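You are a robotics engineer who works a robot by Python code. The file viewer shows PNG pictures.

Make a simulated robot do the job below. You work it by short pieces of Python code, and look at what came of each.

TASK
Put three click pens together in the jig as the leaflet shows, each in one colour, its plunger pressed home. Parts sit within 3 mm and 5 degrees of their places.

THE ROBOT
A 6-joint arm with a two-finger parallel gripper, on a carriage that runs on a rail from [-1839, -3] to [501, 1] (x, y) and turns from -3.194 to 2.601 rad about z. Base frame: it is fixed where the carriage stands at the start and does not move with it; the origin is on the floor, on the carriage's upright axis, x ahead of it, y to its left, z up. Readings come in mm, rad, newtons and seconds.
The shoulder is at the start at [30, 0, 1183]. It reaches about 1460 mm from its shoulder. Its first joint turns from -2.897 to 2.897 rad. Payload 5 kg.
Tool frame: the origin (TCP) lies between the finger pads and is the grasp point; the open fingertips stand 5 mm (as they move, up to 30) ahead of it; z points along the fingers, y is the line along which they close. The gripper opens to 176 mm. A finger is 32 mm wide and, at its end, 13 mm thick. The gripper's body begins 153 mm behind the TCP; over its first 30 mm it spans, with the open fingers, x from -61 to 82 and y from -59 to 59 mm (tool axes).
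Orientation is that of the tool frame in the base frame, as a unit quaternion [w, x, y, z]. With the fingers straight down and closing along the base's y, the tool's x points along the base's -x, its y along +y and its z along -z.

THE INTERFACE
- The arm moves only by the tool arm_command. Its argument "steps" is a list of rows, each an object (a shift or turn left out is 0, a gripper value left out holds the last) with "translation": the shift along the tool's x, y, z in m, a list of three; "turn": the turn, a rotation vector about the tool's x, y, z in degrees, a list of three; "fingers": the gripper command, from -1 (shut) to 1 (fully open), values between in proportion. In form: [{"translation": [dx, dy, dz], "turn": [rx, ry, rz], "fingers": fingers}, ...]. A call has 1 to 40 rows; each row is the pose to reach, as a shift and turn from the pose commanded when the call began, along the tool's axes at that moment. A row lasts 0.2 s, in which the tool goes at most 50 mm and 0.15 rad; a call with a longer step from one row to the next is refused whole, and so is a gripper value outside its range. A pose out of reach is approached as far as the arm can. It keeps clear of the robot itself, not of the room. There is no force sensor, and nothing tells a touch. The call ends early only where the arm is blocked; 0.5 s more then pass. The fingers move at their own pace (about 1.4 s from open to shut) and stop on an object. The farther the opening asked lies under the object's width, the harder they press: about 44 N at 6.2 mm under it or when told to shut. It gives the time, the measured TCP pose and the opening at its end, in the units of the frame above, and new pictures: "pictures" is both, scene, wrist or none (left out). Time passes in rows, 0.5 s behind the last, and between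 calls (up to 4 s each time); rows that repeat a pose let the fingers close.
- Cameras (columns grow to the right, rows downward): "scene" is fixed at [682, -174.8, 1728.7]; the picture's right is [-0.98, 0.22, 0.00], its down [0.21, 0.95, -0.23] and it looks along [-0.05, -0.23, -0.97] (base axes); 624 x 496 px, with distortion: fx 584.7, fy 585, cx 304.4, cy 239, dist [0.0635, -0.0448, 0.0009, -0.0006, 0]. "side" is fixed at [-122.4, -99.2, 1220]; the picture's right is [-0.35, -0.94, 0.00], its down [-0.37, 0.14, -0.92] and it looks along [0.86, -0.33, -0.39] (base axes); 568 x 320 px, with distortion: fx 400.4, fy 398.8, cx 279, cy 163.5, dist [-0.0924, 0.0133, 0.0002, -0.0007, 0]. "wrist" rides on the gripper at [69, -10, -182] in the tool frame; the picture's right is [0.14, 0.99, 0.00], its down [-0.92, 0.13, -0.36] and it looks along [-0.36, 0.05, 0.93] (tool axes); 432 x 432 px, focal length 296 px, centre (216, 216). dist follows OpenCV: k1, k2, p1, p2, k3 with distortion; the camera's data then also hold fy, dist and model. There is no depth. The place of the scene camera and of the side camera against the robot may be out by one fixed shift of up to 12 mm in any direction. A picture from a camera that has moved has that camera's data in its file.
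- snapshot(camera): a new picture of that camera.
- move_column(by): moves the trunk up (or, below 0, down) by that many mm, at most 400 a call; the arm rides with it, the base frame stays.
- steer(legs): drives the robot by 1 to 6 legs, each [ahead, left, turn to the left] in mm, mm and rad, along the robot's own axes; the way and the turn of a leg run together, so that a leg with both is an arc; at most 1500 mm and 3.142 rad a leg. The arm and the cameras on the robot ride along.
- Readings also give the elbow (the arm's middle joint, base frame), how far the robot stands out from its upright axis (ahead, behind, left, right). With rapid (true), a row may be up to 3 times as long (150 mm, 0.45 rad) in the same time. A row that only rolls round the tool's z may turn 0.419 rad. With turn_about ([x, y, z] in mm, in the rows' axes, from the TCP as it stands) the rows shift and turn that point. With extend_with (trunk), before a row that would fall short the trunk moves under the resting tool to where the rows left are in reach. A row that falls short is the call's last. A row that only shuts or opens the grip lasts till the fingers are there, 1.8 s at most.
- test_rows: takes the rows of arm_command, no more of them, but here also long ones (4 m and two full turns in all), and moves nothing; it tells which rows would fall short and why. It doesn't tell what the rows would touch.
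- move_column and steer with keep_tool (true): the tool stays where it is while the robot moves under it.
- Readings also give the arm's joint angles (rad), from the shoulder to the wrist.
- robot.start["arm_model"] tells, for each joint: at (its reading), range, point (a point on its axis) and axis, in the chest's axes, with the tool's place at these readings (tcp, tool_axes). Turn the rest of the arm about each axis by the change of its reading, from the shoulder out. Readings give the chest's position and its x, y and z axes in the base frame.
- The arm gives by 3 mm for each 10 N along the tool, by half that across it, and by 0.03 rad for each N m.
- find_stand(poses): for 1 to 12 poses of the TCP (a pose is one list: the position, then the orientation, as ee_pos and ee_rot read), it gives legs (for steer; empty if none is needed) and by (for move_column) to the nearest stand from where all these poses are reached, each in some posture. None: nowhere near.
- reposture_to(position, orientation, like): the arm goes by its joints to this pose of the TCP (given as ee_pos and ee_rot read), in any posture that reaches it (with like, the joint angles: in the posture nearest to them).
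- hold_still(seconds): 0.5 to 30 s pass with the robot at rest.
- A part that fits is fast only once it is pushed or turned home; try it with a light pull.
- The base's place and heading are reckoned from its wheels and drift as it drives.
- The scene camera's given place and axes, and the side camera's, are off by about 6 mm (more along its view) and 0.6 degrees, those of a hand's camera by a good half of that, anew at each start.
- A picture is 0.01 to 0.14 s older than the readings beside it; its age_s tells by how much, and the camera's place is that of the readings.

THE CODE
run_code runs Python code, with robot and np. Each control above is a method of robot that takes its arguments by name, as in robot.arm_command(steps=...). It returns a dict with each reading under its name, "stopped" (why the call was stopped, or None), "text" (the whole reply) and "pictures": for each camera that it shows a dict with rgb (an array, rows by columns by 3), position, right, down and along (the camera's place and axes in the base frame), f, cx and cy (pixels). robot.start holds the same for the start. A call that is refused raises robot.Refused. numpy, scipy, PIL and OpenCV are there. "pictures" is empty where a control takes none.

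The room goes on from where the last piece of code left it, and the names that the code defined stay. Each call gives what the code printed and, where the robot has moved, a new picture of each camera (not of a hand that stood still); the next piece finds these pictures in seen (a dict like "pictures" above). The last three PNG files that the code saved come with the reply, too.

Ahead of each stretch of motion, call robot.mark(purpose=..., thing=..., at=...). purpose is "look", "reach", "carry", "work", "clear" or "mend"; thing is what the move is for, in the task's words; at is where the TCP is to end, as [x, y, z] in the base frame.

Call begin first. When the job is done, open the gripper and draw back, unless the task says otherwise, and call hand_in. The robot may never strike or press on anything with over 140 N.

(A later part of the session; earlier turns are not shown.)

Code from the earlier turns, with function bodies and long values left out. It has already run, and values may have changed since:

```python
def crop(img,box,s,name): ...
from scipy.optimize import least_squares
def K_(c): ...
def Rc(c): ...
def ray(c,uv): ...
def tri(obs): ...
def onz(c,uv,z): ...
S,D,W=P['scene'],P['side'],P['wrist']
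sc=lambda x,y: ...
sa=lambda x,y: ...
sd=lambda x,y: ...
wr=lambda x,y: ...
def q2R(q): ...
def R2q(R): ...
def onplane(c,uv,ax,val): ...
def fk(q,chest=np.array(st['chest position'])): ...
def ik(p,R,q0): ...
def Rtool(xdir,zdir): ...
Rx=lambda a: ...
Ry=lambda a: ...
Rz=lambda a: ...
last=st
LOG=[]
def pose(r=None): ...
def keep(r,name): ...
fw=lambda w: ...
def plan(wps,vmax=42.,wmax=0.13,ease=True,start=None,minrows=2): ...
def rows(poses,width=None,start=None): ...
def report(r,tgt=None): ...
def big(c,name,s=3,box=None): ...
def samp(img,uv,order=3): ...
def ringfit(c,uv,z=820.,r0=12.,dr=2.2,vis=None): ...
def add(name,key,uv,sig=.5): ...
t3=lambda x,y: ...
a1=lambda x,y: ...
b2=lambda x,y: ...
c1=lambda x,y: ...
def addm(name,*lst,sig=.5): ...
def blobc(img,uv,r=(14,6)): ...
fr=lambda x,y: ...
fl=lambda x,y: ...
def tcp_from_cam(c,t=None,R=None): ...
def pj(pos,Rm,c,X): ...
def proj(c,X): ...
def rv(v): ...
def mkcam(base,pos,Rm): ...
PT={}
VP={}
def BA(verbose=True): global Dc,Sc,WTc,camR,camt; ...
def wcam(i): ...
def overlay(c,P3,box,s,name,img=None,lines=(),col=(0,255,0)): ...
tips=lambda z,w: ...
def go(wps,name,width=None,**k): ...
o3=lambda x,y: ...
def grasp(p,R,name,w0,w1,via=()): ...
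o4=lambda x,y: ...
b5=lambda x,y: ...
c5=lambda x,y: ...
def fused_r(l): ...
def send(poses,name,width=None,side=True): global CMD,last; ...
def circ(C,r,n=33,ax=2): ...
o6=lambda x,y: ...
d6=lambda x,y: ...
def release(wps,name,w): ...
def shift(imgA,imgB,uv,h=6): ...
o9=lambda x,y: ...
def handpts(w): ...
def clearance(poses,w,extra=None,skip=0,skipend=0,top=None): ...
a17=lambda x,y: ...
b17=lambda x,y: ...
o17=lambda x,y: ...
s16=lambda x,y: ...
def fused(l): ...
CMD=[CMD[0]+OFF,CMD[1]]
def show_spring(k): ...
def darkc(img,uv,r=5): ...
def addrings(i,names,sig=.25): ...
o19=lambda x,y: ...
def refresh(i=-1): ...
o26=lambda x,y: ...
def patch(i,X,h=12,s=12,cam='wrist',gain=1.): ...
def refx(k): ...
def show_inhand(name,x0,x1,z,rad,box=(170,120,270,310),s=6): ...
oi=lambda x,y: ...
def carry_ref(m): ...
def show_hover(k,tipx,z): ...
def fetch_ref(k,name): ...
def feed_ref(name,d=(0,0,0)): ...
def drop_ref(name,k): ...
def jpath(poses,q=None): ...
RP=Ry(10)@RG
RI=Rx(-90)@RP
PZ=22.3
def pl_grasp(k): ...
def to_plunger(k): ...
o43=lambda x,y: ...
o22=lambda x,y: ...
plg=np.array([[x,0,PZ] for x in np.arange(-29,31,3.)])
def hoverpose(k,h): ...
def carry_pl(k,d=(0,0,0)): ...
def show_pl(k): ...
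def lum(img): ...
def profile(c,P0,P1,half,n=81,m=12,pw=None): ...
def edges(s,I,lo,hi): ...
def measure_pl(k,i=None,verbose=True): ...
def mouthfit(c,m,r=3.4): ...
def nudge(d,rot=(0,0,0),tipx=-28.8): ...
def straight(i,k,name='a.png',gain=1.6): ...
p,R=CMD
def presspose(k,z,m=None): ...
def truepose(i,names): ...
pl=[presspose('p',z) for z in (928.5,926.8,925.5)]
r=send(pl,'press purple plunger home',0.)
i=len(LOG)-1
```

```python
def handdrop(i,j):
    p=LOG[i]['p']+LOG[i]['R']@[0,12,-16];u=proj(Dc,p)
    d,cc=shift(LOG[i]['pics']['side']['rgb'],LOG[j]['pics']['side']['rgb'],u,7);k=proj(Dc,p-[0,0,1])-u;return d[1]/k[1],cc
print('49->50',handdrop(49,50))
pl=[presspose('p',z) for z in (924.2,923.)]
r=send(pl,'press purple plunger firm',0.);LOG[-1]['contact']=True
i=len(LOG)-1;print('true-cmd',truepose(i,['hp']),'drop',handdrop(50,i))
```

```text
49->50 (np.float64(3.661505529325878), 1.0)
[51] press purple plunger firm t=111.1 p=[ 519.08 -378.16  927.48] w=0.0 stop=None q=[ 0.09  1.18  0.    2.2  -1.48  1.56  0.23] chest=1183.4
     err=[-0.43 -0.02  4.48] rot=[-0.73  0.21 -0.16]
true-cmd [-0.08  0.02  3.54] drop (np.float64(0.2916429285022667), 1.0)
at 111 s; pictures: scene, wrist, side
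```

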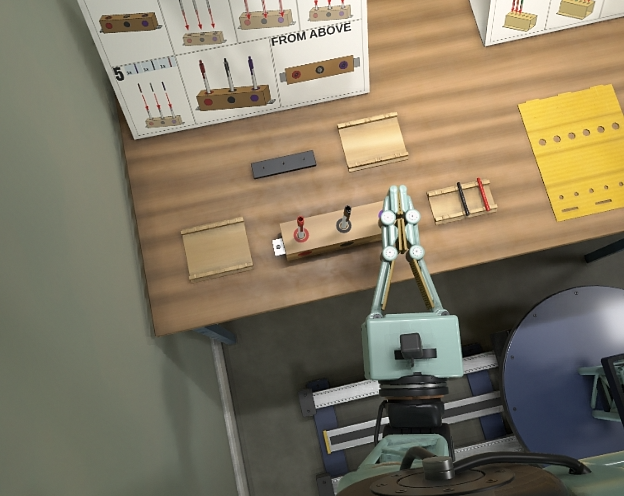

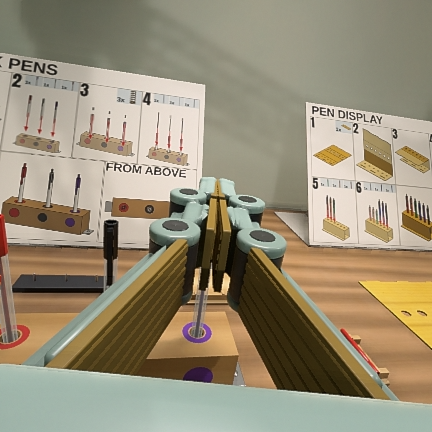

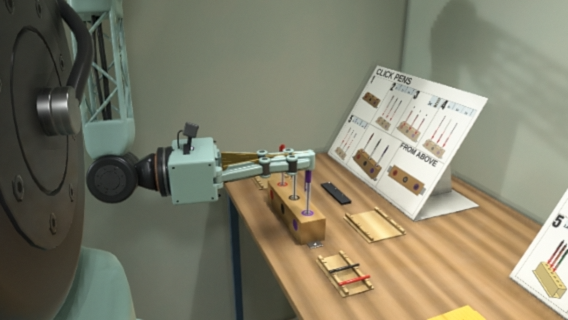

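```python
e=presspose('p',955)
robot.mark(purpose='clear',thing='purple plunger',at=e[0].tolist())
r=send([presspose('p',z) for z in (930,938,948,955)],'off purple plunger',[0,0,16,16])
i=len(LOG)-1;addrings(i,['hp'],.25);BA(0);straight(i,'p')
big(r['pictures']['wrist'],'b.png',8,(0,150,130,260))
```

```text
[52] off purple plunger t=112.3 p=[ 519.14 -378.18  955.35] w=15.8 stop=None q=[ 0.09  1.12  0.    2.23 -1.49  1.55  0.21] chest=1183.3
     err=[-0.37 -0.04  0.35] rot=[ 0.12  0.13 -0.04]
52 hp [-0.37  0.2 ] 12.29 0.18
cost 101.4 n 476 wrist [-2.04  0.99  1.06 -0.28 -0.02 -0.67] [0.31 0.22 0.21 0.11 0.07 0.06] 
scene [13.59 -1.86 -9.27  0.41  0.32 -0.22] side [ 8.69 -1.11 -2.22  0.23  0.57  0.07] 
extra [ 17.25  28.95 -15.87  17.24  30.55 -65.93  15.91  88.78   3.71  16.11  90.65 -35.37]
at 112 s; pictures: scene, wrist, side, a.png, b.png
```

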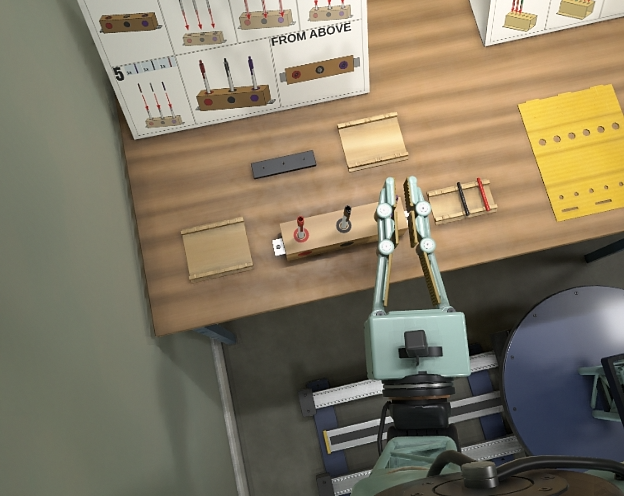

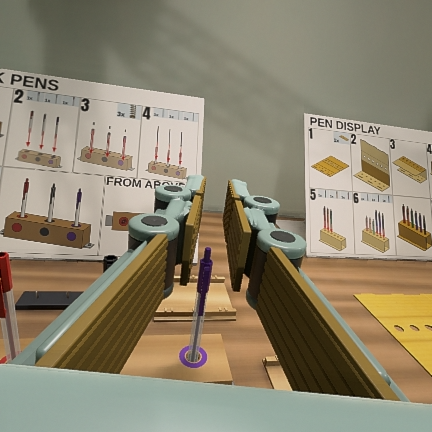

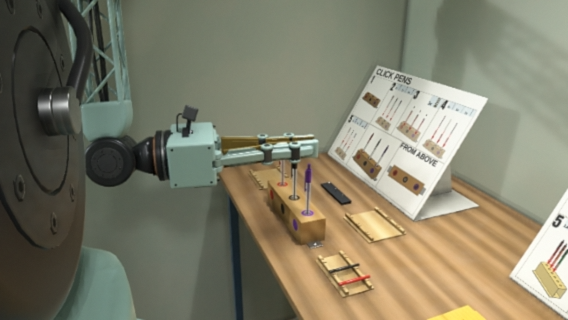

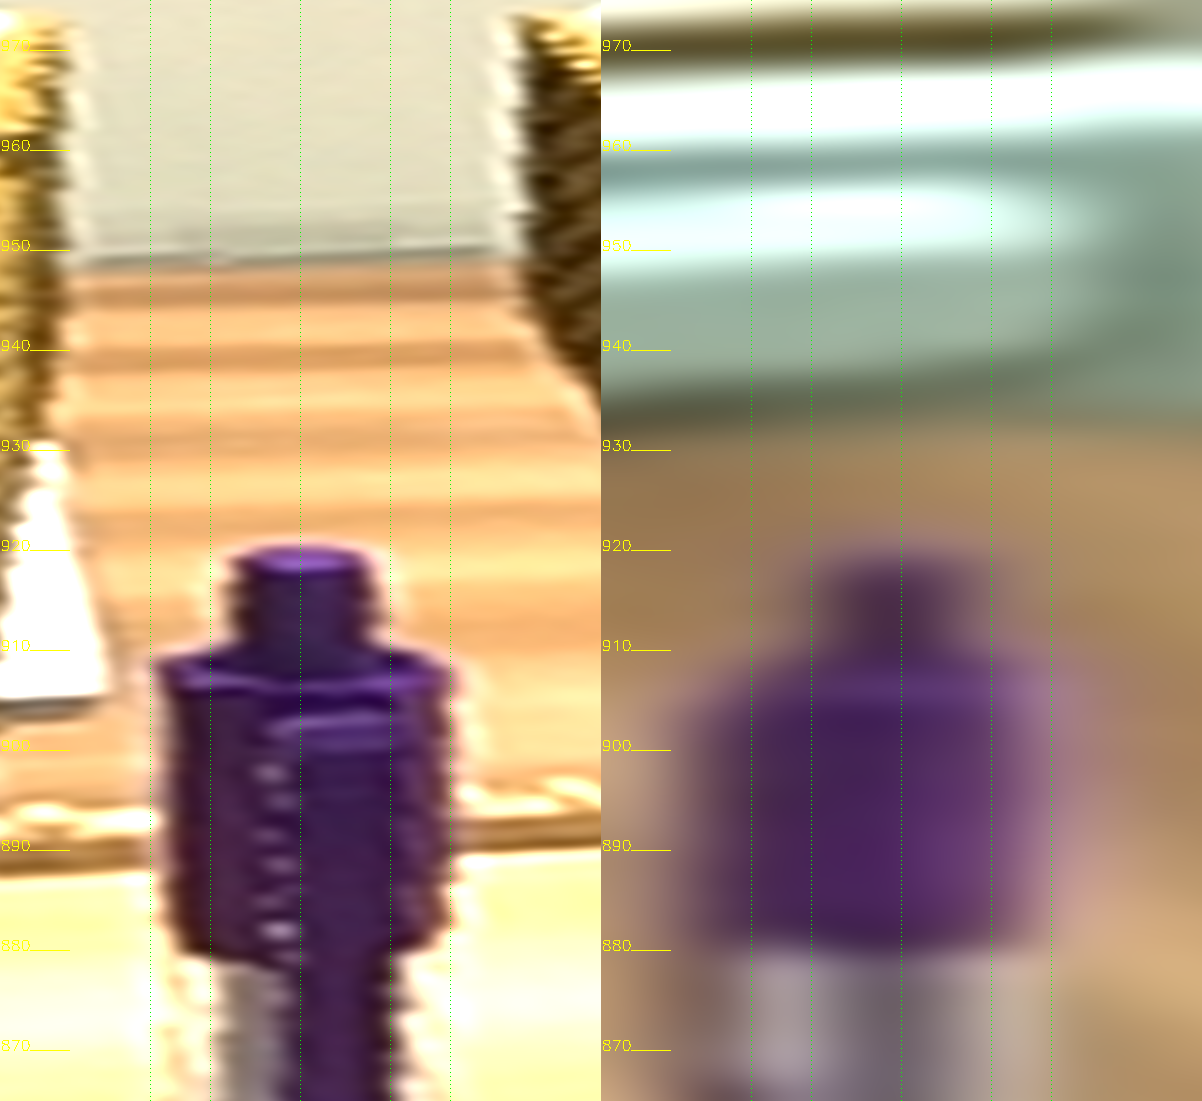

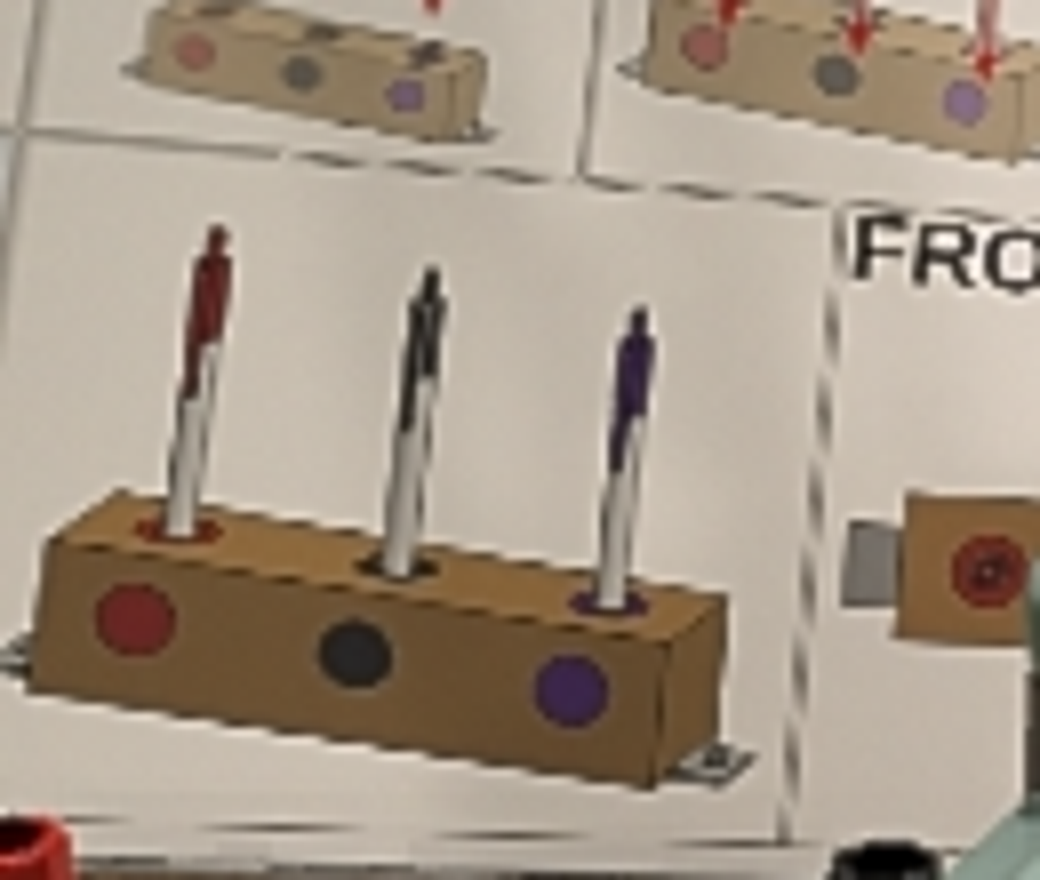

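```python
TOP={'p':11}
print([shift(S['rgb'],last['pictures']['scene']['rgb'],proj(Sc,PT[n]),5) for n in ('pk_a','pk_b','pr_a','pr_b')])
def fetch_pl(k,name):
    g=pl_grasp(k)+[-.5,-.3,0];p=CMD[0]
    via=[((max((p[0]+450)/2,480),-395,983),Rx(-45)@RP),((g[0]+22,-406,905),Rx(-10)@RP),(g-RP@[0,0,30],RP)]
    pl=plan(via,start=CMD)+[(g-RP@[0,0,d],RP) for d in (14,4,0,0,0)]
    cl=clearance(pl,16,top=TOP);print(cl,jpath(pl)[:,3].max());assert min(cl[q][0] for q in 'pkr')>14
    robot.mark(purpose='reach',thing=name,at=g.tolist())
    r=send(pl,'grip '+name,[16]*(len(pl)-1)+[0.])
    c=wcam(len(LOG)-1)
    overlay(c,[PT[n] for n in ('pk_a','pk_b','pr_a','pr_b')],(125,135,305,265),8,'a.png')
fetch_pl('k','black plunger')
```

```text
[(array([ 0.01, -0.03], dtype=float32), 1.0), (array([0.03, 0.02], dtype=float32), 1.0), (array([-0.01,  0.01], dtype=float32), 1.0), (array([-0.01, -0.01], dtype=float32), 1.0)]
{'p': (20.8, 0), 'k': (37.3, 0), 'r': (96.9, 0), 'jig': (62.8, 16), 'table': (6.3, 19), 'leaflet': (193.0, 17)} 2.353733107311389
[53] grip black plunger t=116.8 p=[ 379.57 -404.01  797.13] w=5.8 stop=None q=[ 0.78  0.82  0.    2.27 -0.63  0.21 -1.73] chest=1183.3
     err=[-0.36 -0.51 -0.53] rot=[-0.06 -0.07 -0.09]
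at 117 s; pictures: scene, wrist, side, a.png
```

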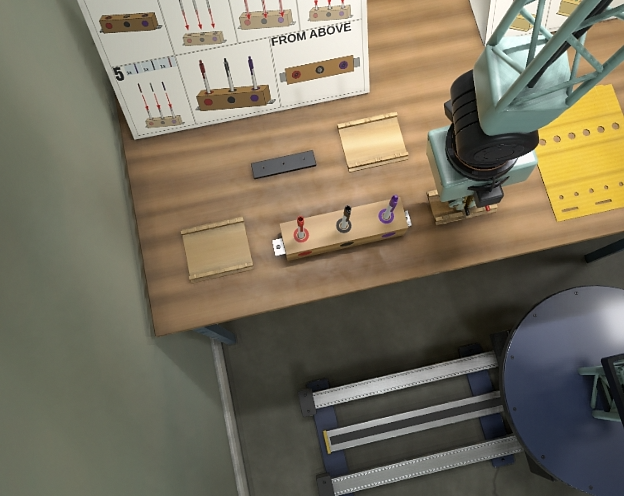

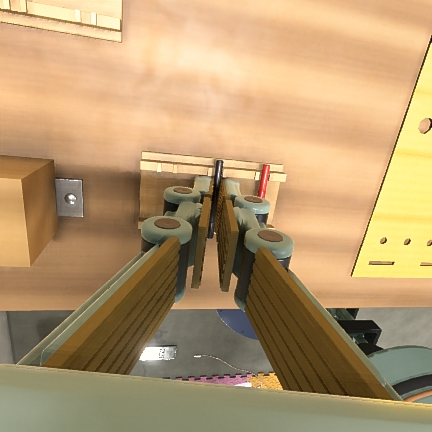

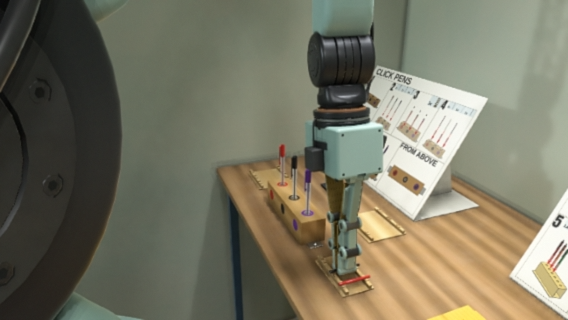

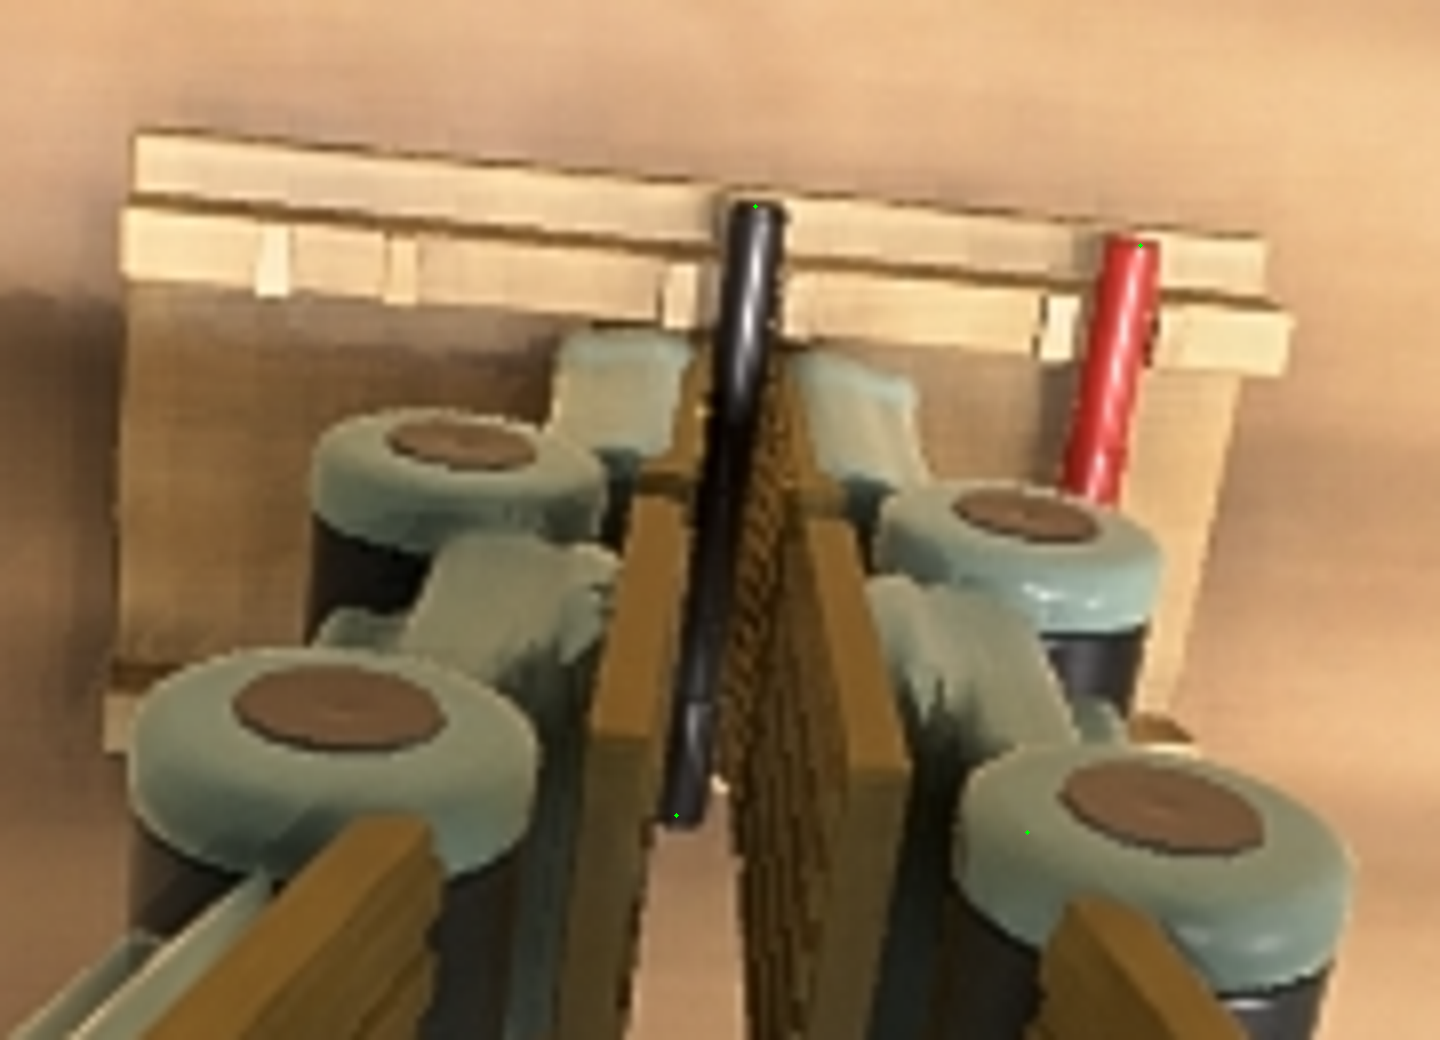

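```python
RI2=Rx(-.4)@RI
def carry_pl(k,d,name):
    g=CMD[0];h=PT['m'+k]+np.array(d)+[0,0,2.5]-RI2@[-28.8,0,PZ]
    pl=plan([(g-RP@[0,0,30],RP),((g[0]+25,-406,912),Rx(-10)@RP),((max((h[0]+420)/2,478),-392,988),Rx(-48)@RP),(h+[0,0,22],RI2)],start=CMD)
    pl+=[(h+[0,0,11],RI2),(h+[0,0,3.5],RI2),(h,RI2)]
    cl=clearance(pl,6,plg,skipend=3,top=TOP);print(h,len(pl),cl,jpath(pl)[:,3].max());assert min(cl[q][0] for q in 'pkr')>12
    robot.mark(purpose='carry',thing=name,at=(h-[0,0,12.5]).tolist())
    r=send(pl,name+' over mouth')
    i=len(LOG)-1;addrings(i,['h'+k],.25);BA(0);print(VP[i][0]-CMD[0]);res=measure_pl(k);straight(i,k)
carry_pl('k',(-.25,.5,0),'black plunger')
```

```text
[ 589.69 -372.11  939.81] 19 {'p': (31.8, 10), 'k': (24.4, 15), 'r': (46.1, 15), 'jig': (67.8, 0), 'table': (12.0, 0), 'leaflet': (188.3, 0)} 2.338757179147986
[54] black plunger over mouth t=121.0 p=[ 589.49 -373.07  939.85] w=5.8 stop=None q=[ 0.07  1.15  0.    2.07 -1.46  1.57  0.08] chest=1183.3
     err=[-0.2  -0.96  0.04] rot=[-0.   -0.11 -0.29]
54 hk [-0.03  0.54] 12.28 0.23
cost 101.8 n 478 wrist [-2.05  0.99  1.09 -0.29 -0.02 -0.67] [0.31 0.22 0.21 0.11 0.07 0.06] 
scene [13.58 -1.84 -9.3   0.41  0.32 -0.22] side [ 8.72 -1.11 -2.25  0.23  0.57  0.07] 
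extra [ 17.24  28.95 -15.82  17.23  30.55 -65.9   15.91  88.78   3.72  16.1   90.64 -35.36]
[-0.06 -0.39  0.21]
W top edges -2.16 2.72 mid 0.28 width 4.88 [-0.98  0.21  0.  ]
W low edges -1.61 2.81 mid 0.60 width 4.42 [-0.98  0.21  0.  ]
W cap edges -7.70 4.65 mid -1.53 width 12.35 [-0.98  0.21  0.  ]
D top edges -1.59 3.02 mid 0.72 width 4.60 [-0.39 -0.92  0.  ]
D low edges -1.92 2.91 mid 0.49 width 4.84 [-0.39 -0.92  0.  ]
D cap edges -6.75 4.47 mid -1.14 width 11.22 [-0.39 -0.92  0.  ]
at 121 s; pictures: scene, wrist, side, a.png
```

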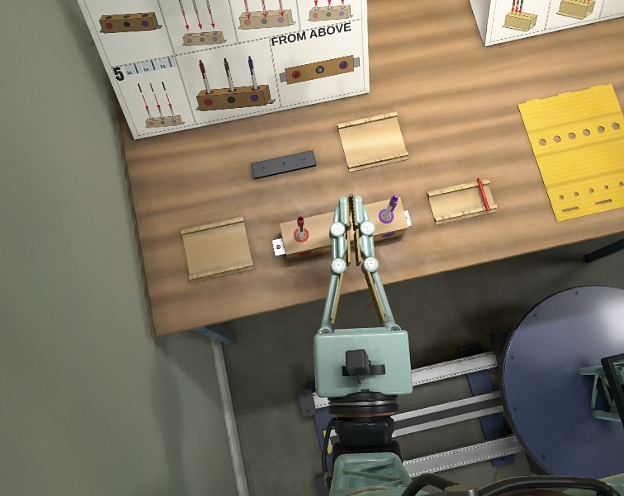

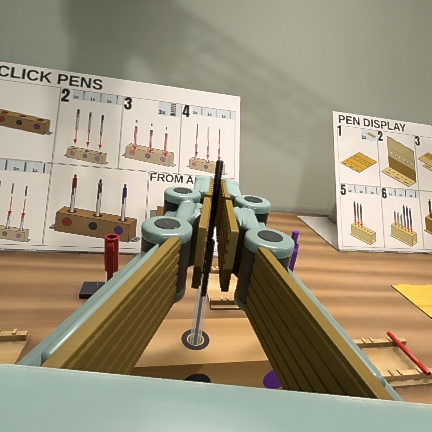

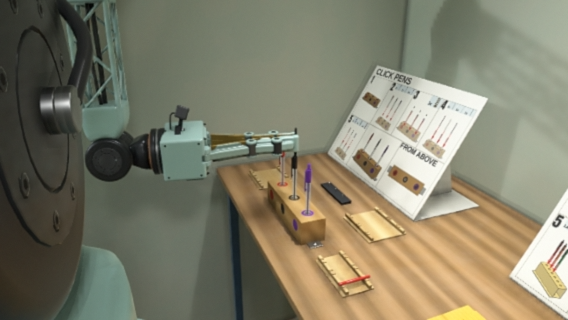

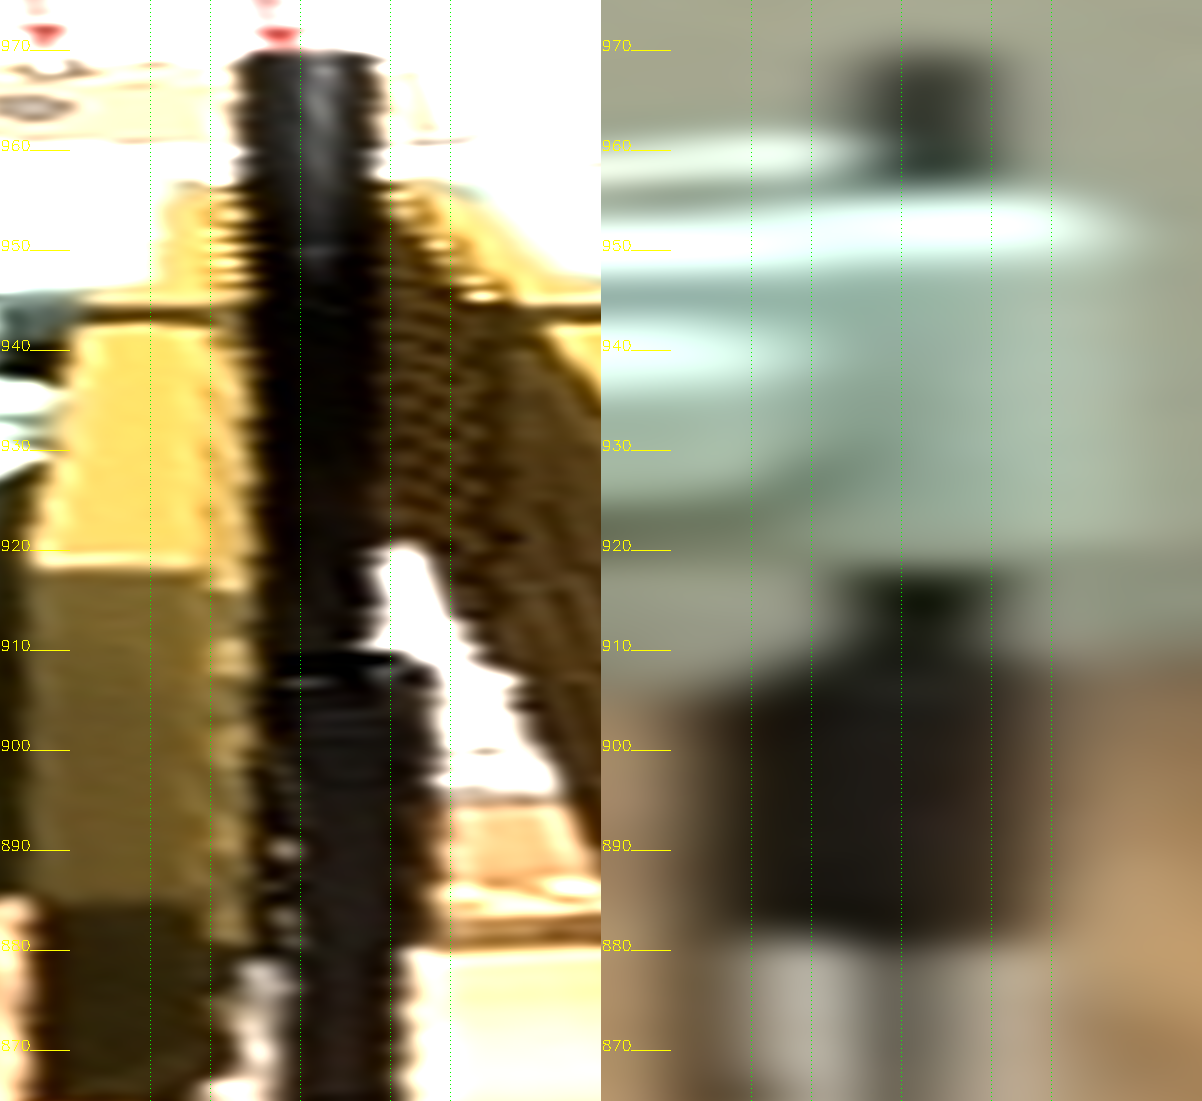

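```python
def insert_pl(k,name,d):
    p,R=CMD;p=p+np.array([d[0],d[1],0])
    r=send([(p+[0,0,-z],R) for z in (.7,2,5,9,12.5)],name+' in mouth')
    i=len(LOG)-1;print('true-cmd',truepose(i,['h'+k]));straight(i,k)
insert_pl('k','black plunger',(.7,.4))
```

```text
[55] black plunger in mouth t=122.3 p=[ 590.88 -371.42  926.81] w=5.8 stop=None q=[ 0.07  1.17  0.    2.06 -1.46  1.57  0.08] chest=1183.3
     err=[ 0.49  0.29 -0.5 ] rot=[-0.06 -0.18 -0.23]
true-cmd [ 0.27 -0.06 -0.08]
at 122 s; pictures: scene, wrist, side, a.png
```

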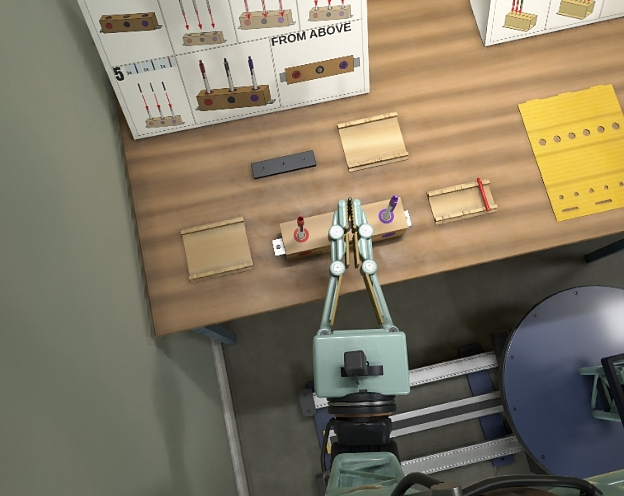

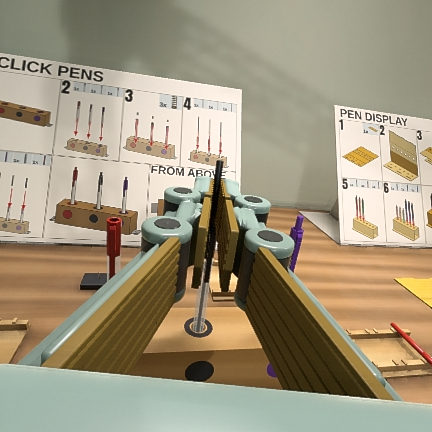

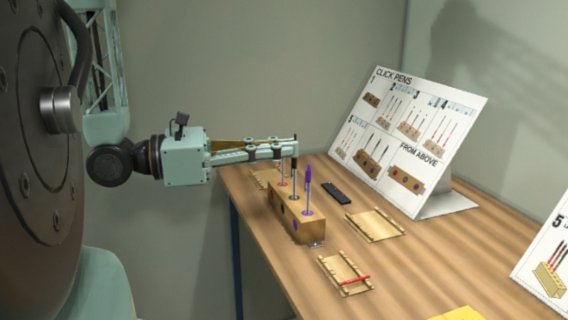

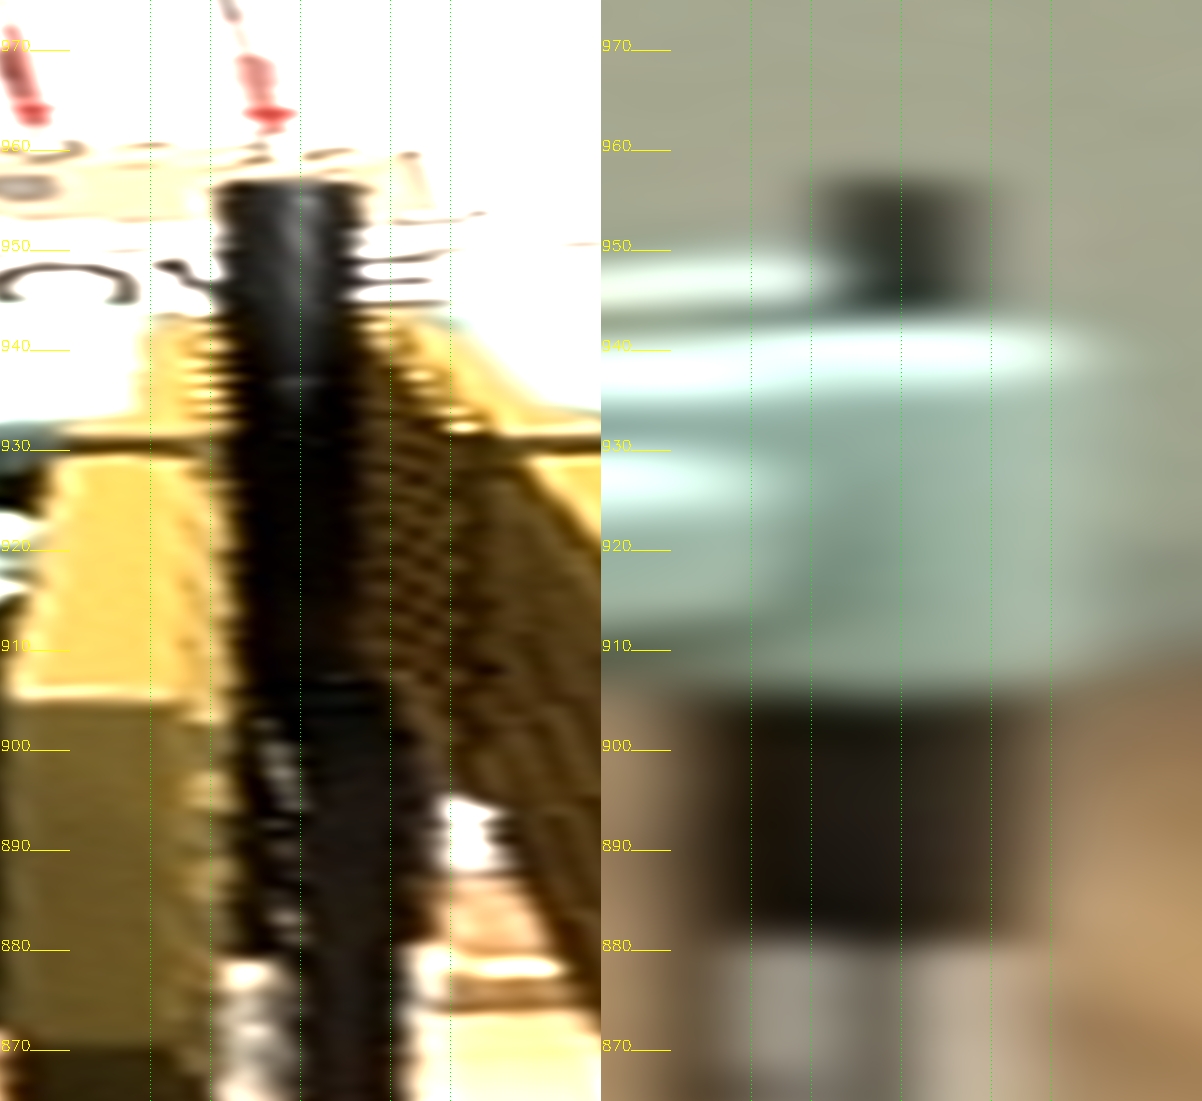

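```python
def letgo_pl(k,name):
    p,R=CMD
    robot.mark(purpose='clear',thing=name,at=(p+[0,0,18]).tolist())
    r=release([(p+[0,0,18],R)],name+' let go',14)
    straight(len(LOG)-1,k)
letgo_pl('k','black plunger')
```

```text
[56] black plunger let go t=123.6 p=[ 589.35 -371.75  945.46] w=14.0 stop=None q=[ 0.07  1.13  0.    2.08 -1.47  1.56  0.07] chest=1183.3
     err=[-1.04 -0.04  0.15] rot=[ 0.34 -0.23 -0.13]
at 124 s; pictures: scene, wrist, side, a.png
```

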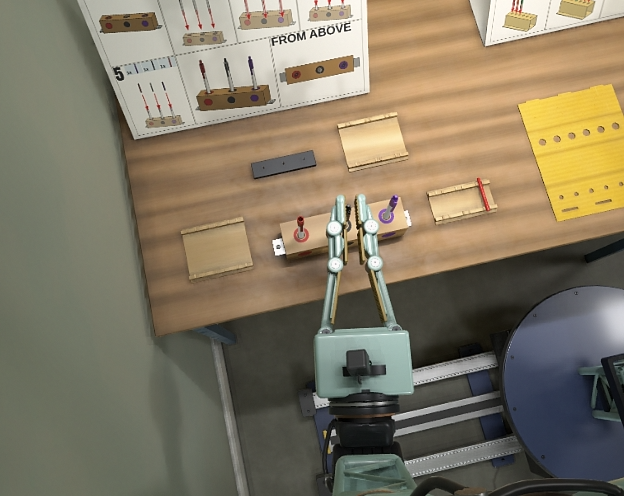

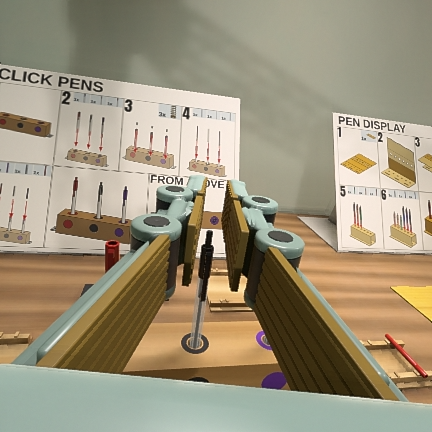

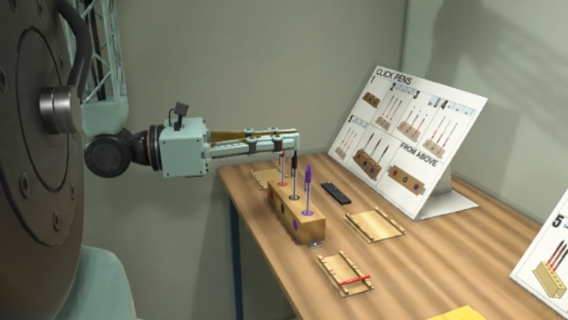

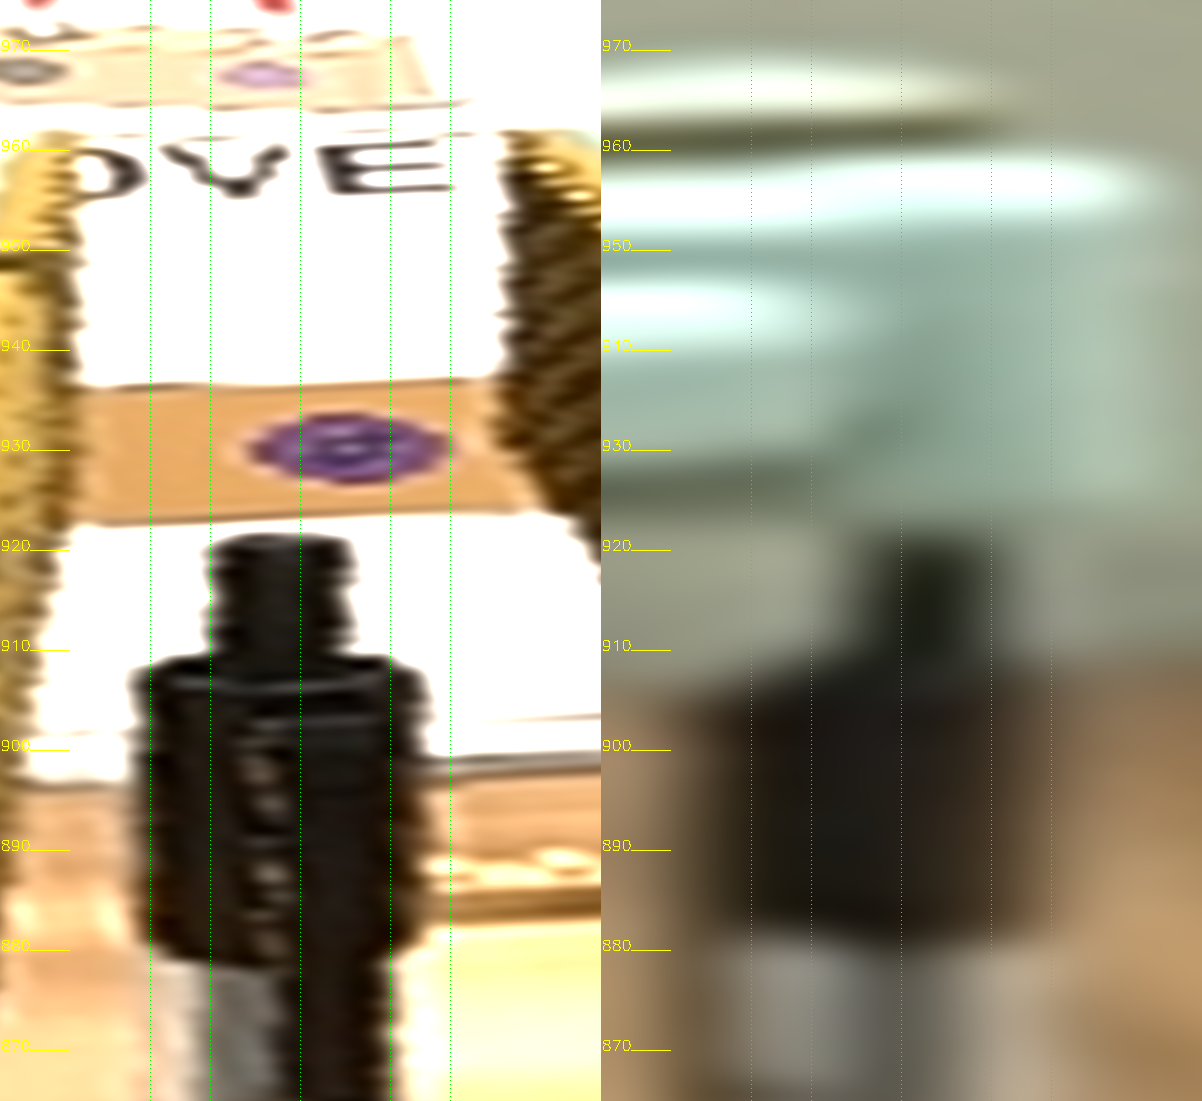

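```python
def press_pl(k,name):
    m=PT['m'+k]+[.3,.3,0]
    robot.mark(purpose='work',thing=name,at=presspose(k,923.3,m)[0].tolist())
    r=send([presspose(k,z,m) for z in (943,939,935,931,927.5,925,923.3)],'press '+name+' home',0.);LOG[-1]['contact']=True
    print('true-cmd',truepose(len(LOG)-1,['h'+k]))
    robot.mark(purpose='clear',thing=name,at=presspose(k,957,m)[0].tolist())
    r=send([presspose(k,z,m) for z in (930,938,949,957)],'off '+name,[0,0,16,16])
    i=len(LOG)-1;addrings(i,['h'+k],.25);BA(0);straight(i,k)
press_pl('k','black plunger')
print([shift(S['rgb'],last['pictures']['scene']['rgb'],proj(Sc,PT[n]),5) for n in ('pr_a','pr_b')])
```

```text
[57] press black plunger home t=125.1 p=[ 589.73 -377.46  926.21] w=0.0 stop=None q=[ 0.08  1.17  0.    2.06 -1.48  1.57  0.09] chest=1183.5
     err=[0.41 0.26 2.91] rot=[-0.56 -0.23 -0.11]
true-cmd [-0.08  0.02  3.7 ]
[58] off black plunger t=126.4 p=[ 589.33 -377.96  957.4 ] w=15.7 stop=None q=[ 0.08  1.11  0.    2.09 -1.48  1.56  0.06] chest=1183.3
     err=[ 0.01 -0.23  0.4 ] rot=[ 0.02 -0.13  0.12]
58 hk [ 0.68 -0.23] 12.3 0.21
cost 102.5 n 480 wrist [-2.05  0.98  1.07 -0.28 -0.03 -0.67] [0.31 0.22 0.21 0.11 0.07 0.06] 
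scene [13.58 -1.85 -9.27  0.41  0.32 -0.22] side [ 8.71 -1.07 -2.23  0.23  0.56  0.07] 
extra [ 17.24  28.95 -15.83  17.22  30.56 -65.88  15.9   88.77   3.7   16.1   90.64 -35.38]
[(array([0.03, 0.03], dtype=float32), 1.0), (array([-0.03, -0.02], dtype=float32), 1.0)]
at 127 s; pictures: scene, wrist, side, a.png
```

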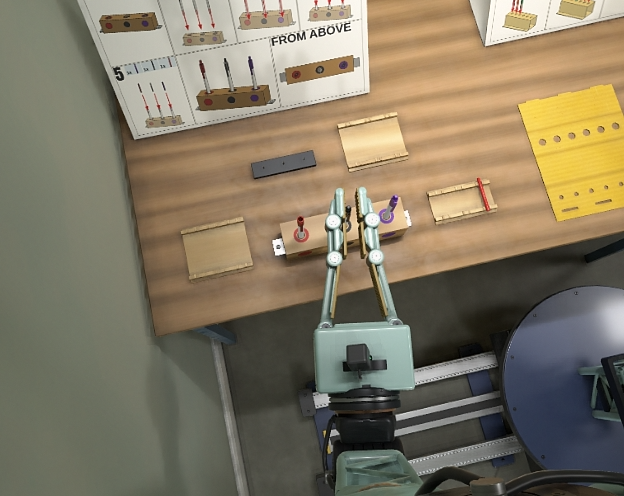

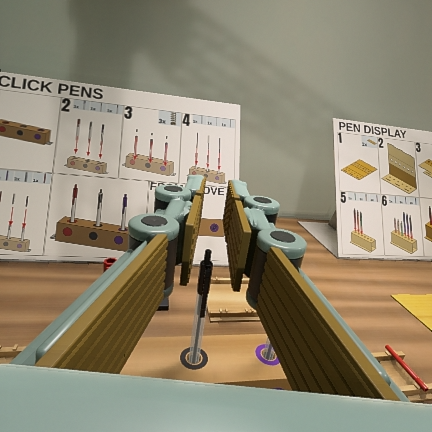

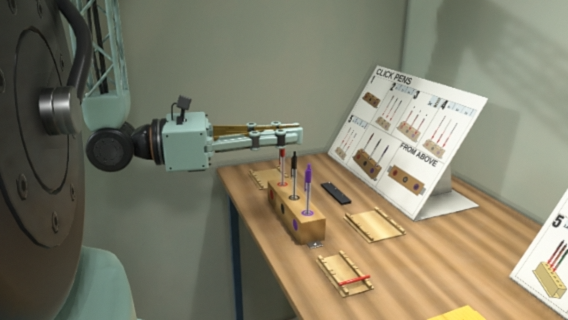

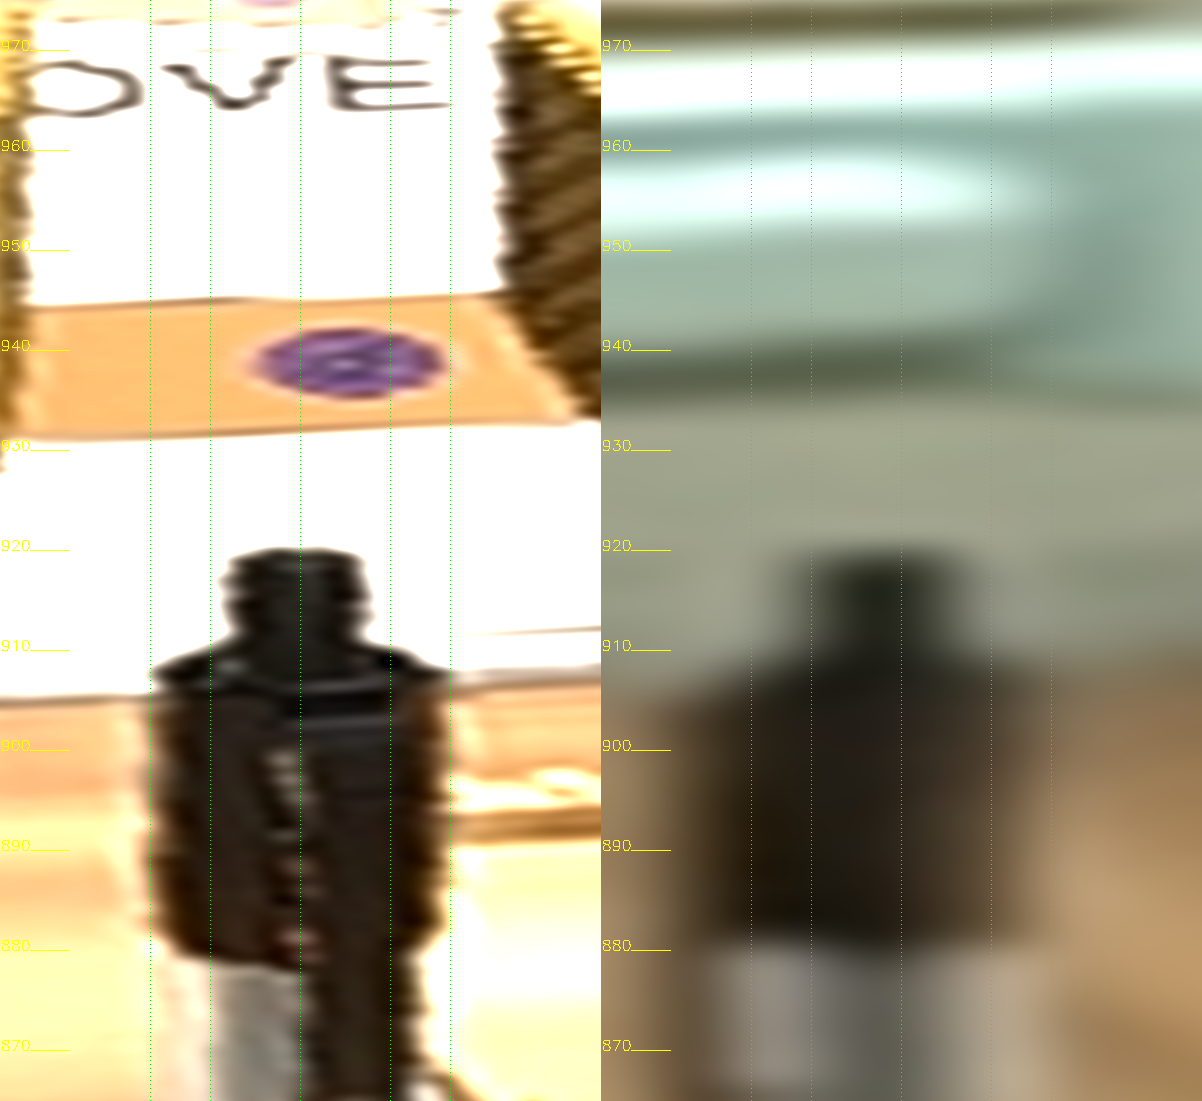

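```python
TOP={'p':11,'k':11}
fetch_pl('r','red plunger')
```

```text
{'p': (24.4, 8), 'k': (22.7, 0), 'r': (38.9, 0), 'jig': (97.5, 19), 'table': (6.3, 19), 'leaflet': (193.0, 17)} 2.3816908749060355
[59] grip red plunger t=131.3 p=[ 344.92 -403.63  797.69] w=5.3 stop=None q=[ 0.83  0.81  0.    2.32 -0.8   0.18 -1.6 ] chest=1183.3
     err=[ 0.23 -0.13  0.02] rot=[ 0.16  0.02 -0.07]
at 131 s; pictures: scene, wrist, side, a.png
```

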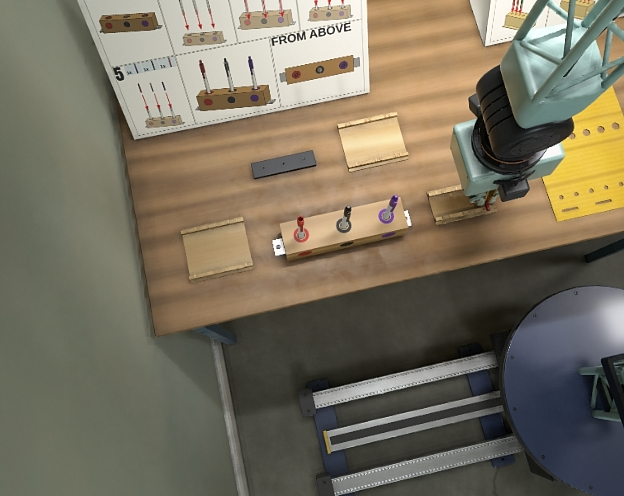

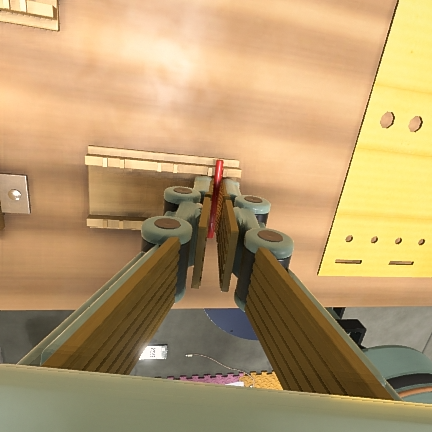

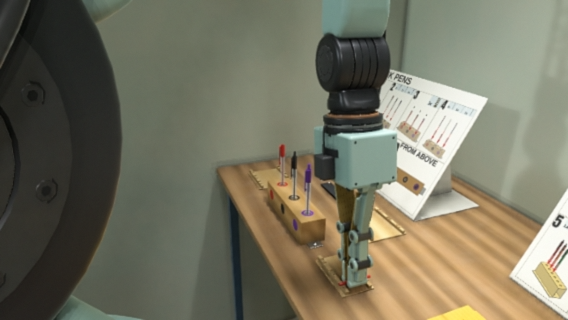

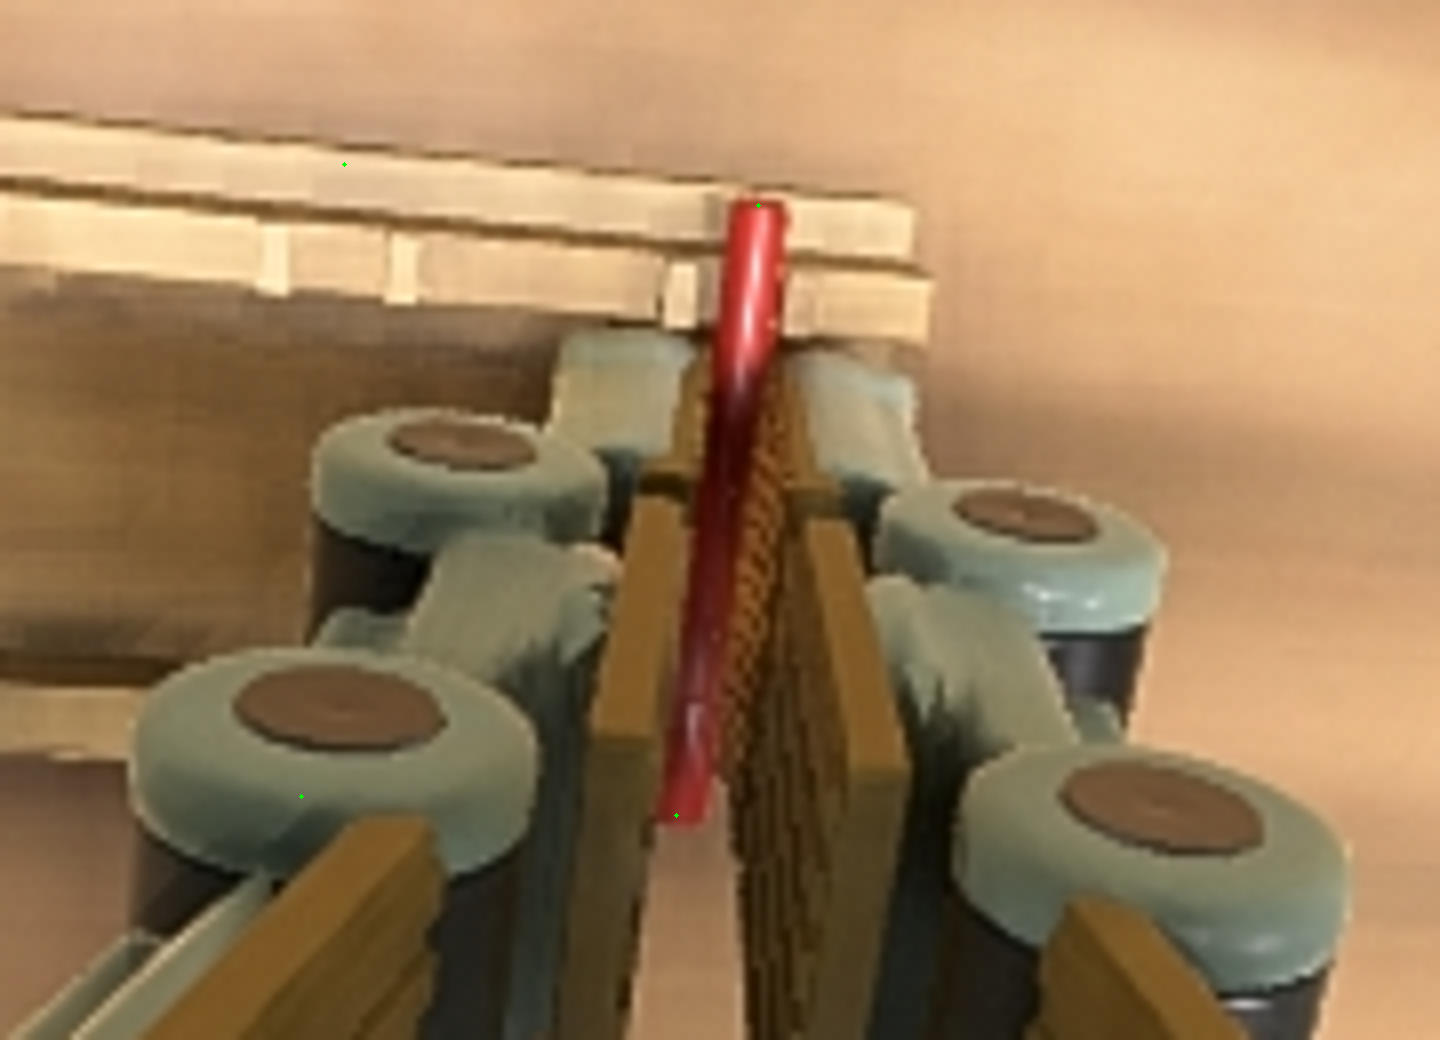

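```python
Sn=dict(Sc,rgb=last['pictures']['scene']['rgb']);print(mouthfit(Sn,PT['mr'])-PT['mr'])
carry_pl('r',(.4,1.0,0),'red plunger')
```

```text
[0.4 0.6 0. ]
[ 660.31 -371.4   939.89] 19 {'p': (28.3, 7), 'k': (30.9, 11), 'r': (24.4, 15), 'jig': (102.5, 1), 'table': (12.0, 0), 'leaflet': (188.3, 0)} 2.3735012033837832
[60] red plunger over mouth t=135.5 p=[ 660.02 -371.18  940.53] w=5.3 stop=None q=[ 0.06  1.15  0.    1.92 -1.46  1.58 -0.06] chest=1183.3
     err=[-0.28  0.22  0.64] rot=[-0.02 -0.07  0.15]
60 hr [0.2  0.61] 12.25 0.21
cost 103.1 n 482 wrist [-2.07  0.98  1.09 -0.29 -0.03 -0.67] [0.31 0.22 0.21 0.11 0.07 0.06] 
scene [13.55 -1.81 -9.34  0.41  0.32 -0.22] side [ 8.74 -1.08 -2.25  0.24  0.56  0.07] 
extra [ 17.21  28.96 -15.78  17.19  30.56 -65.84  15.9   88.76   3.69  16.1   90.61 -35.4 ]
[ 0.05 -0.2   0.36]
W top edges -2.84 1.94 mid -0.45 width 4.78 [-0.98  0.21  0.  ]
W low edges -2.40 2.10 mid -0.15 width 4.50 [-0.98  0.21  0.  ]
W cap edges -2.57 4.62 mid 1.03 width 7.19 [-0.98  0.21  0.  ]
D top edges -2.62 1.75 mid -0.44 width 4.37 [-0.36 -0.93  0.  ]
D low edges -3.25 1.82 mid -0.72 width 5.07 [-0.36 -0.93  0.  ]
D cap edges -7.04 4.12 mid -1.46 width 11.15 [-0.36 -0.93  0.  ]
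at 136 s; pictures: scene, wrist, side, a.png
```

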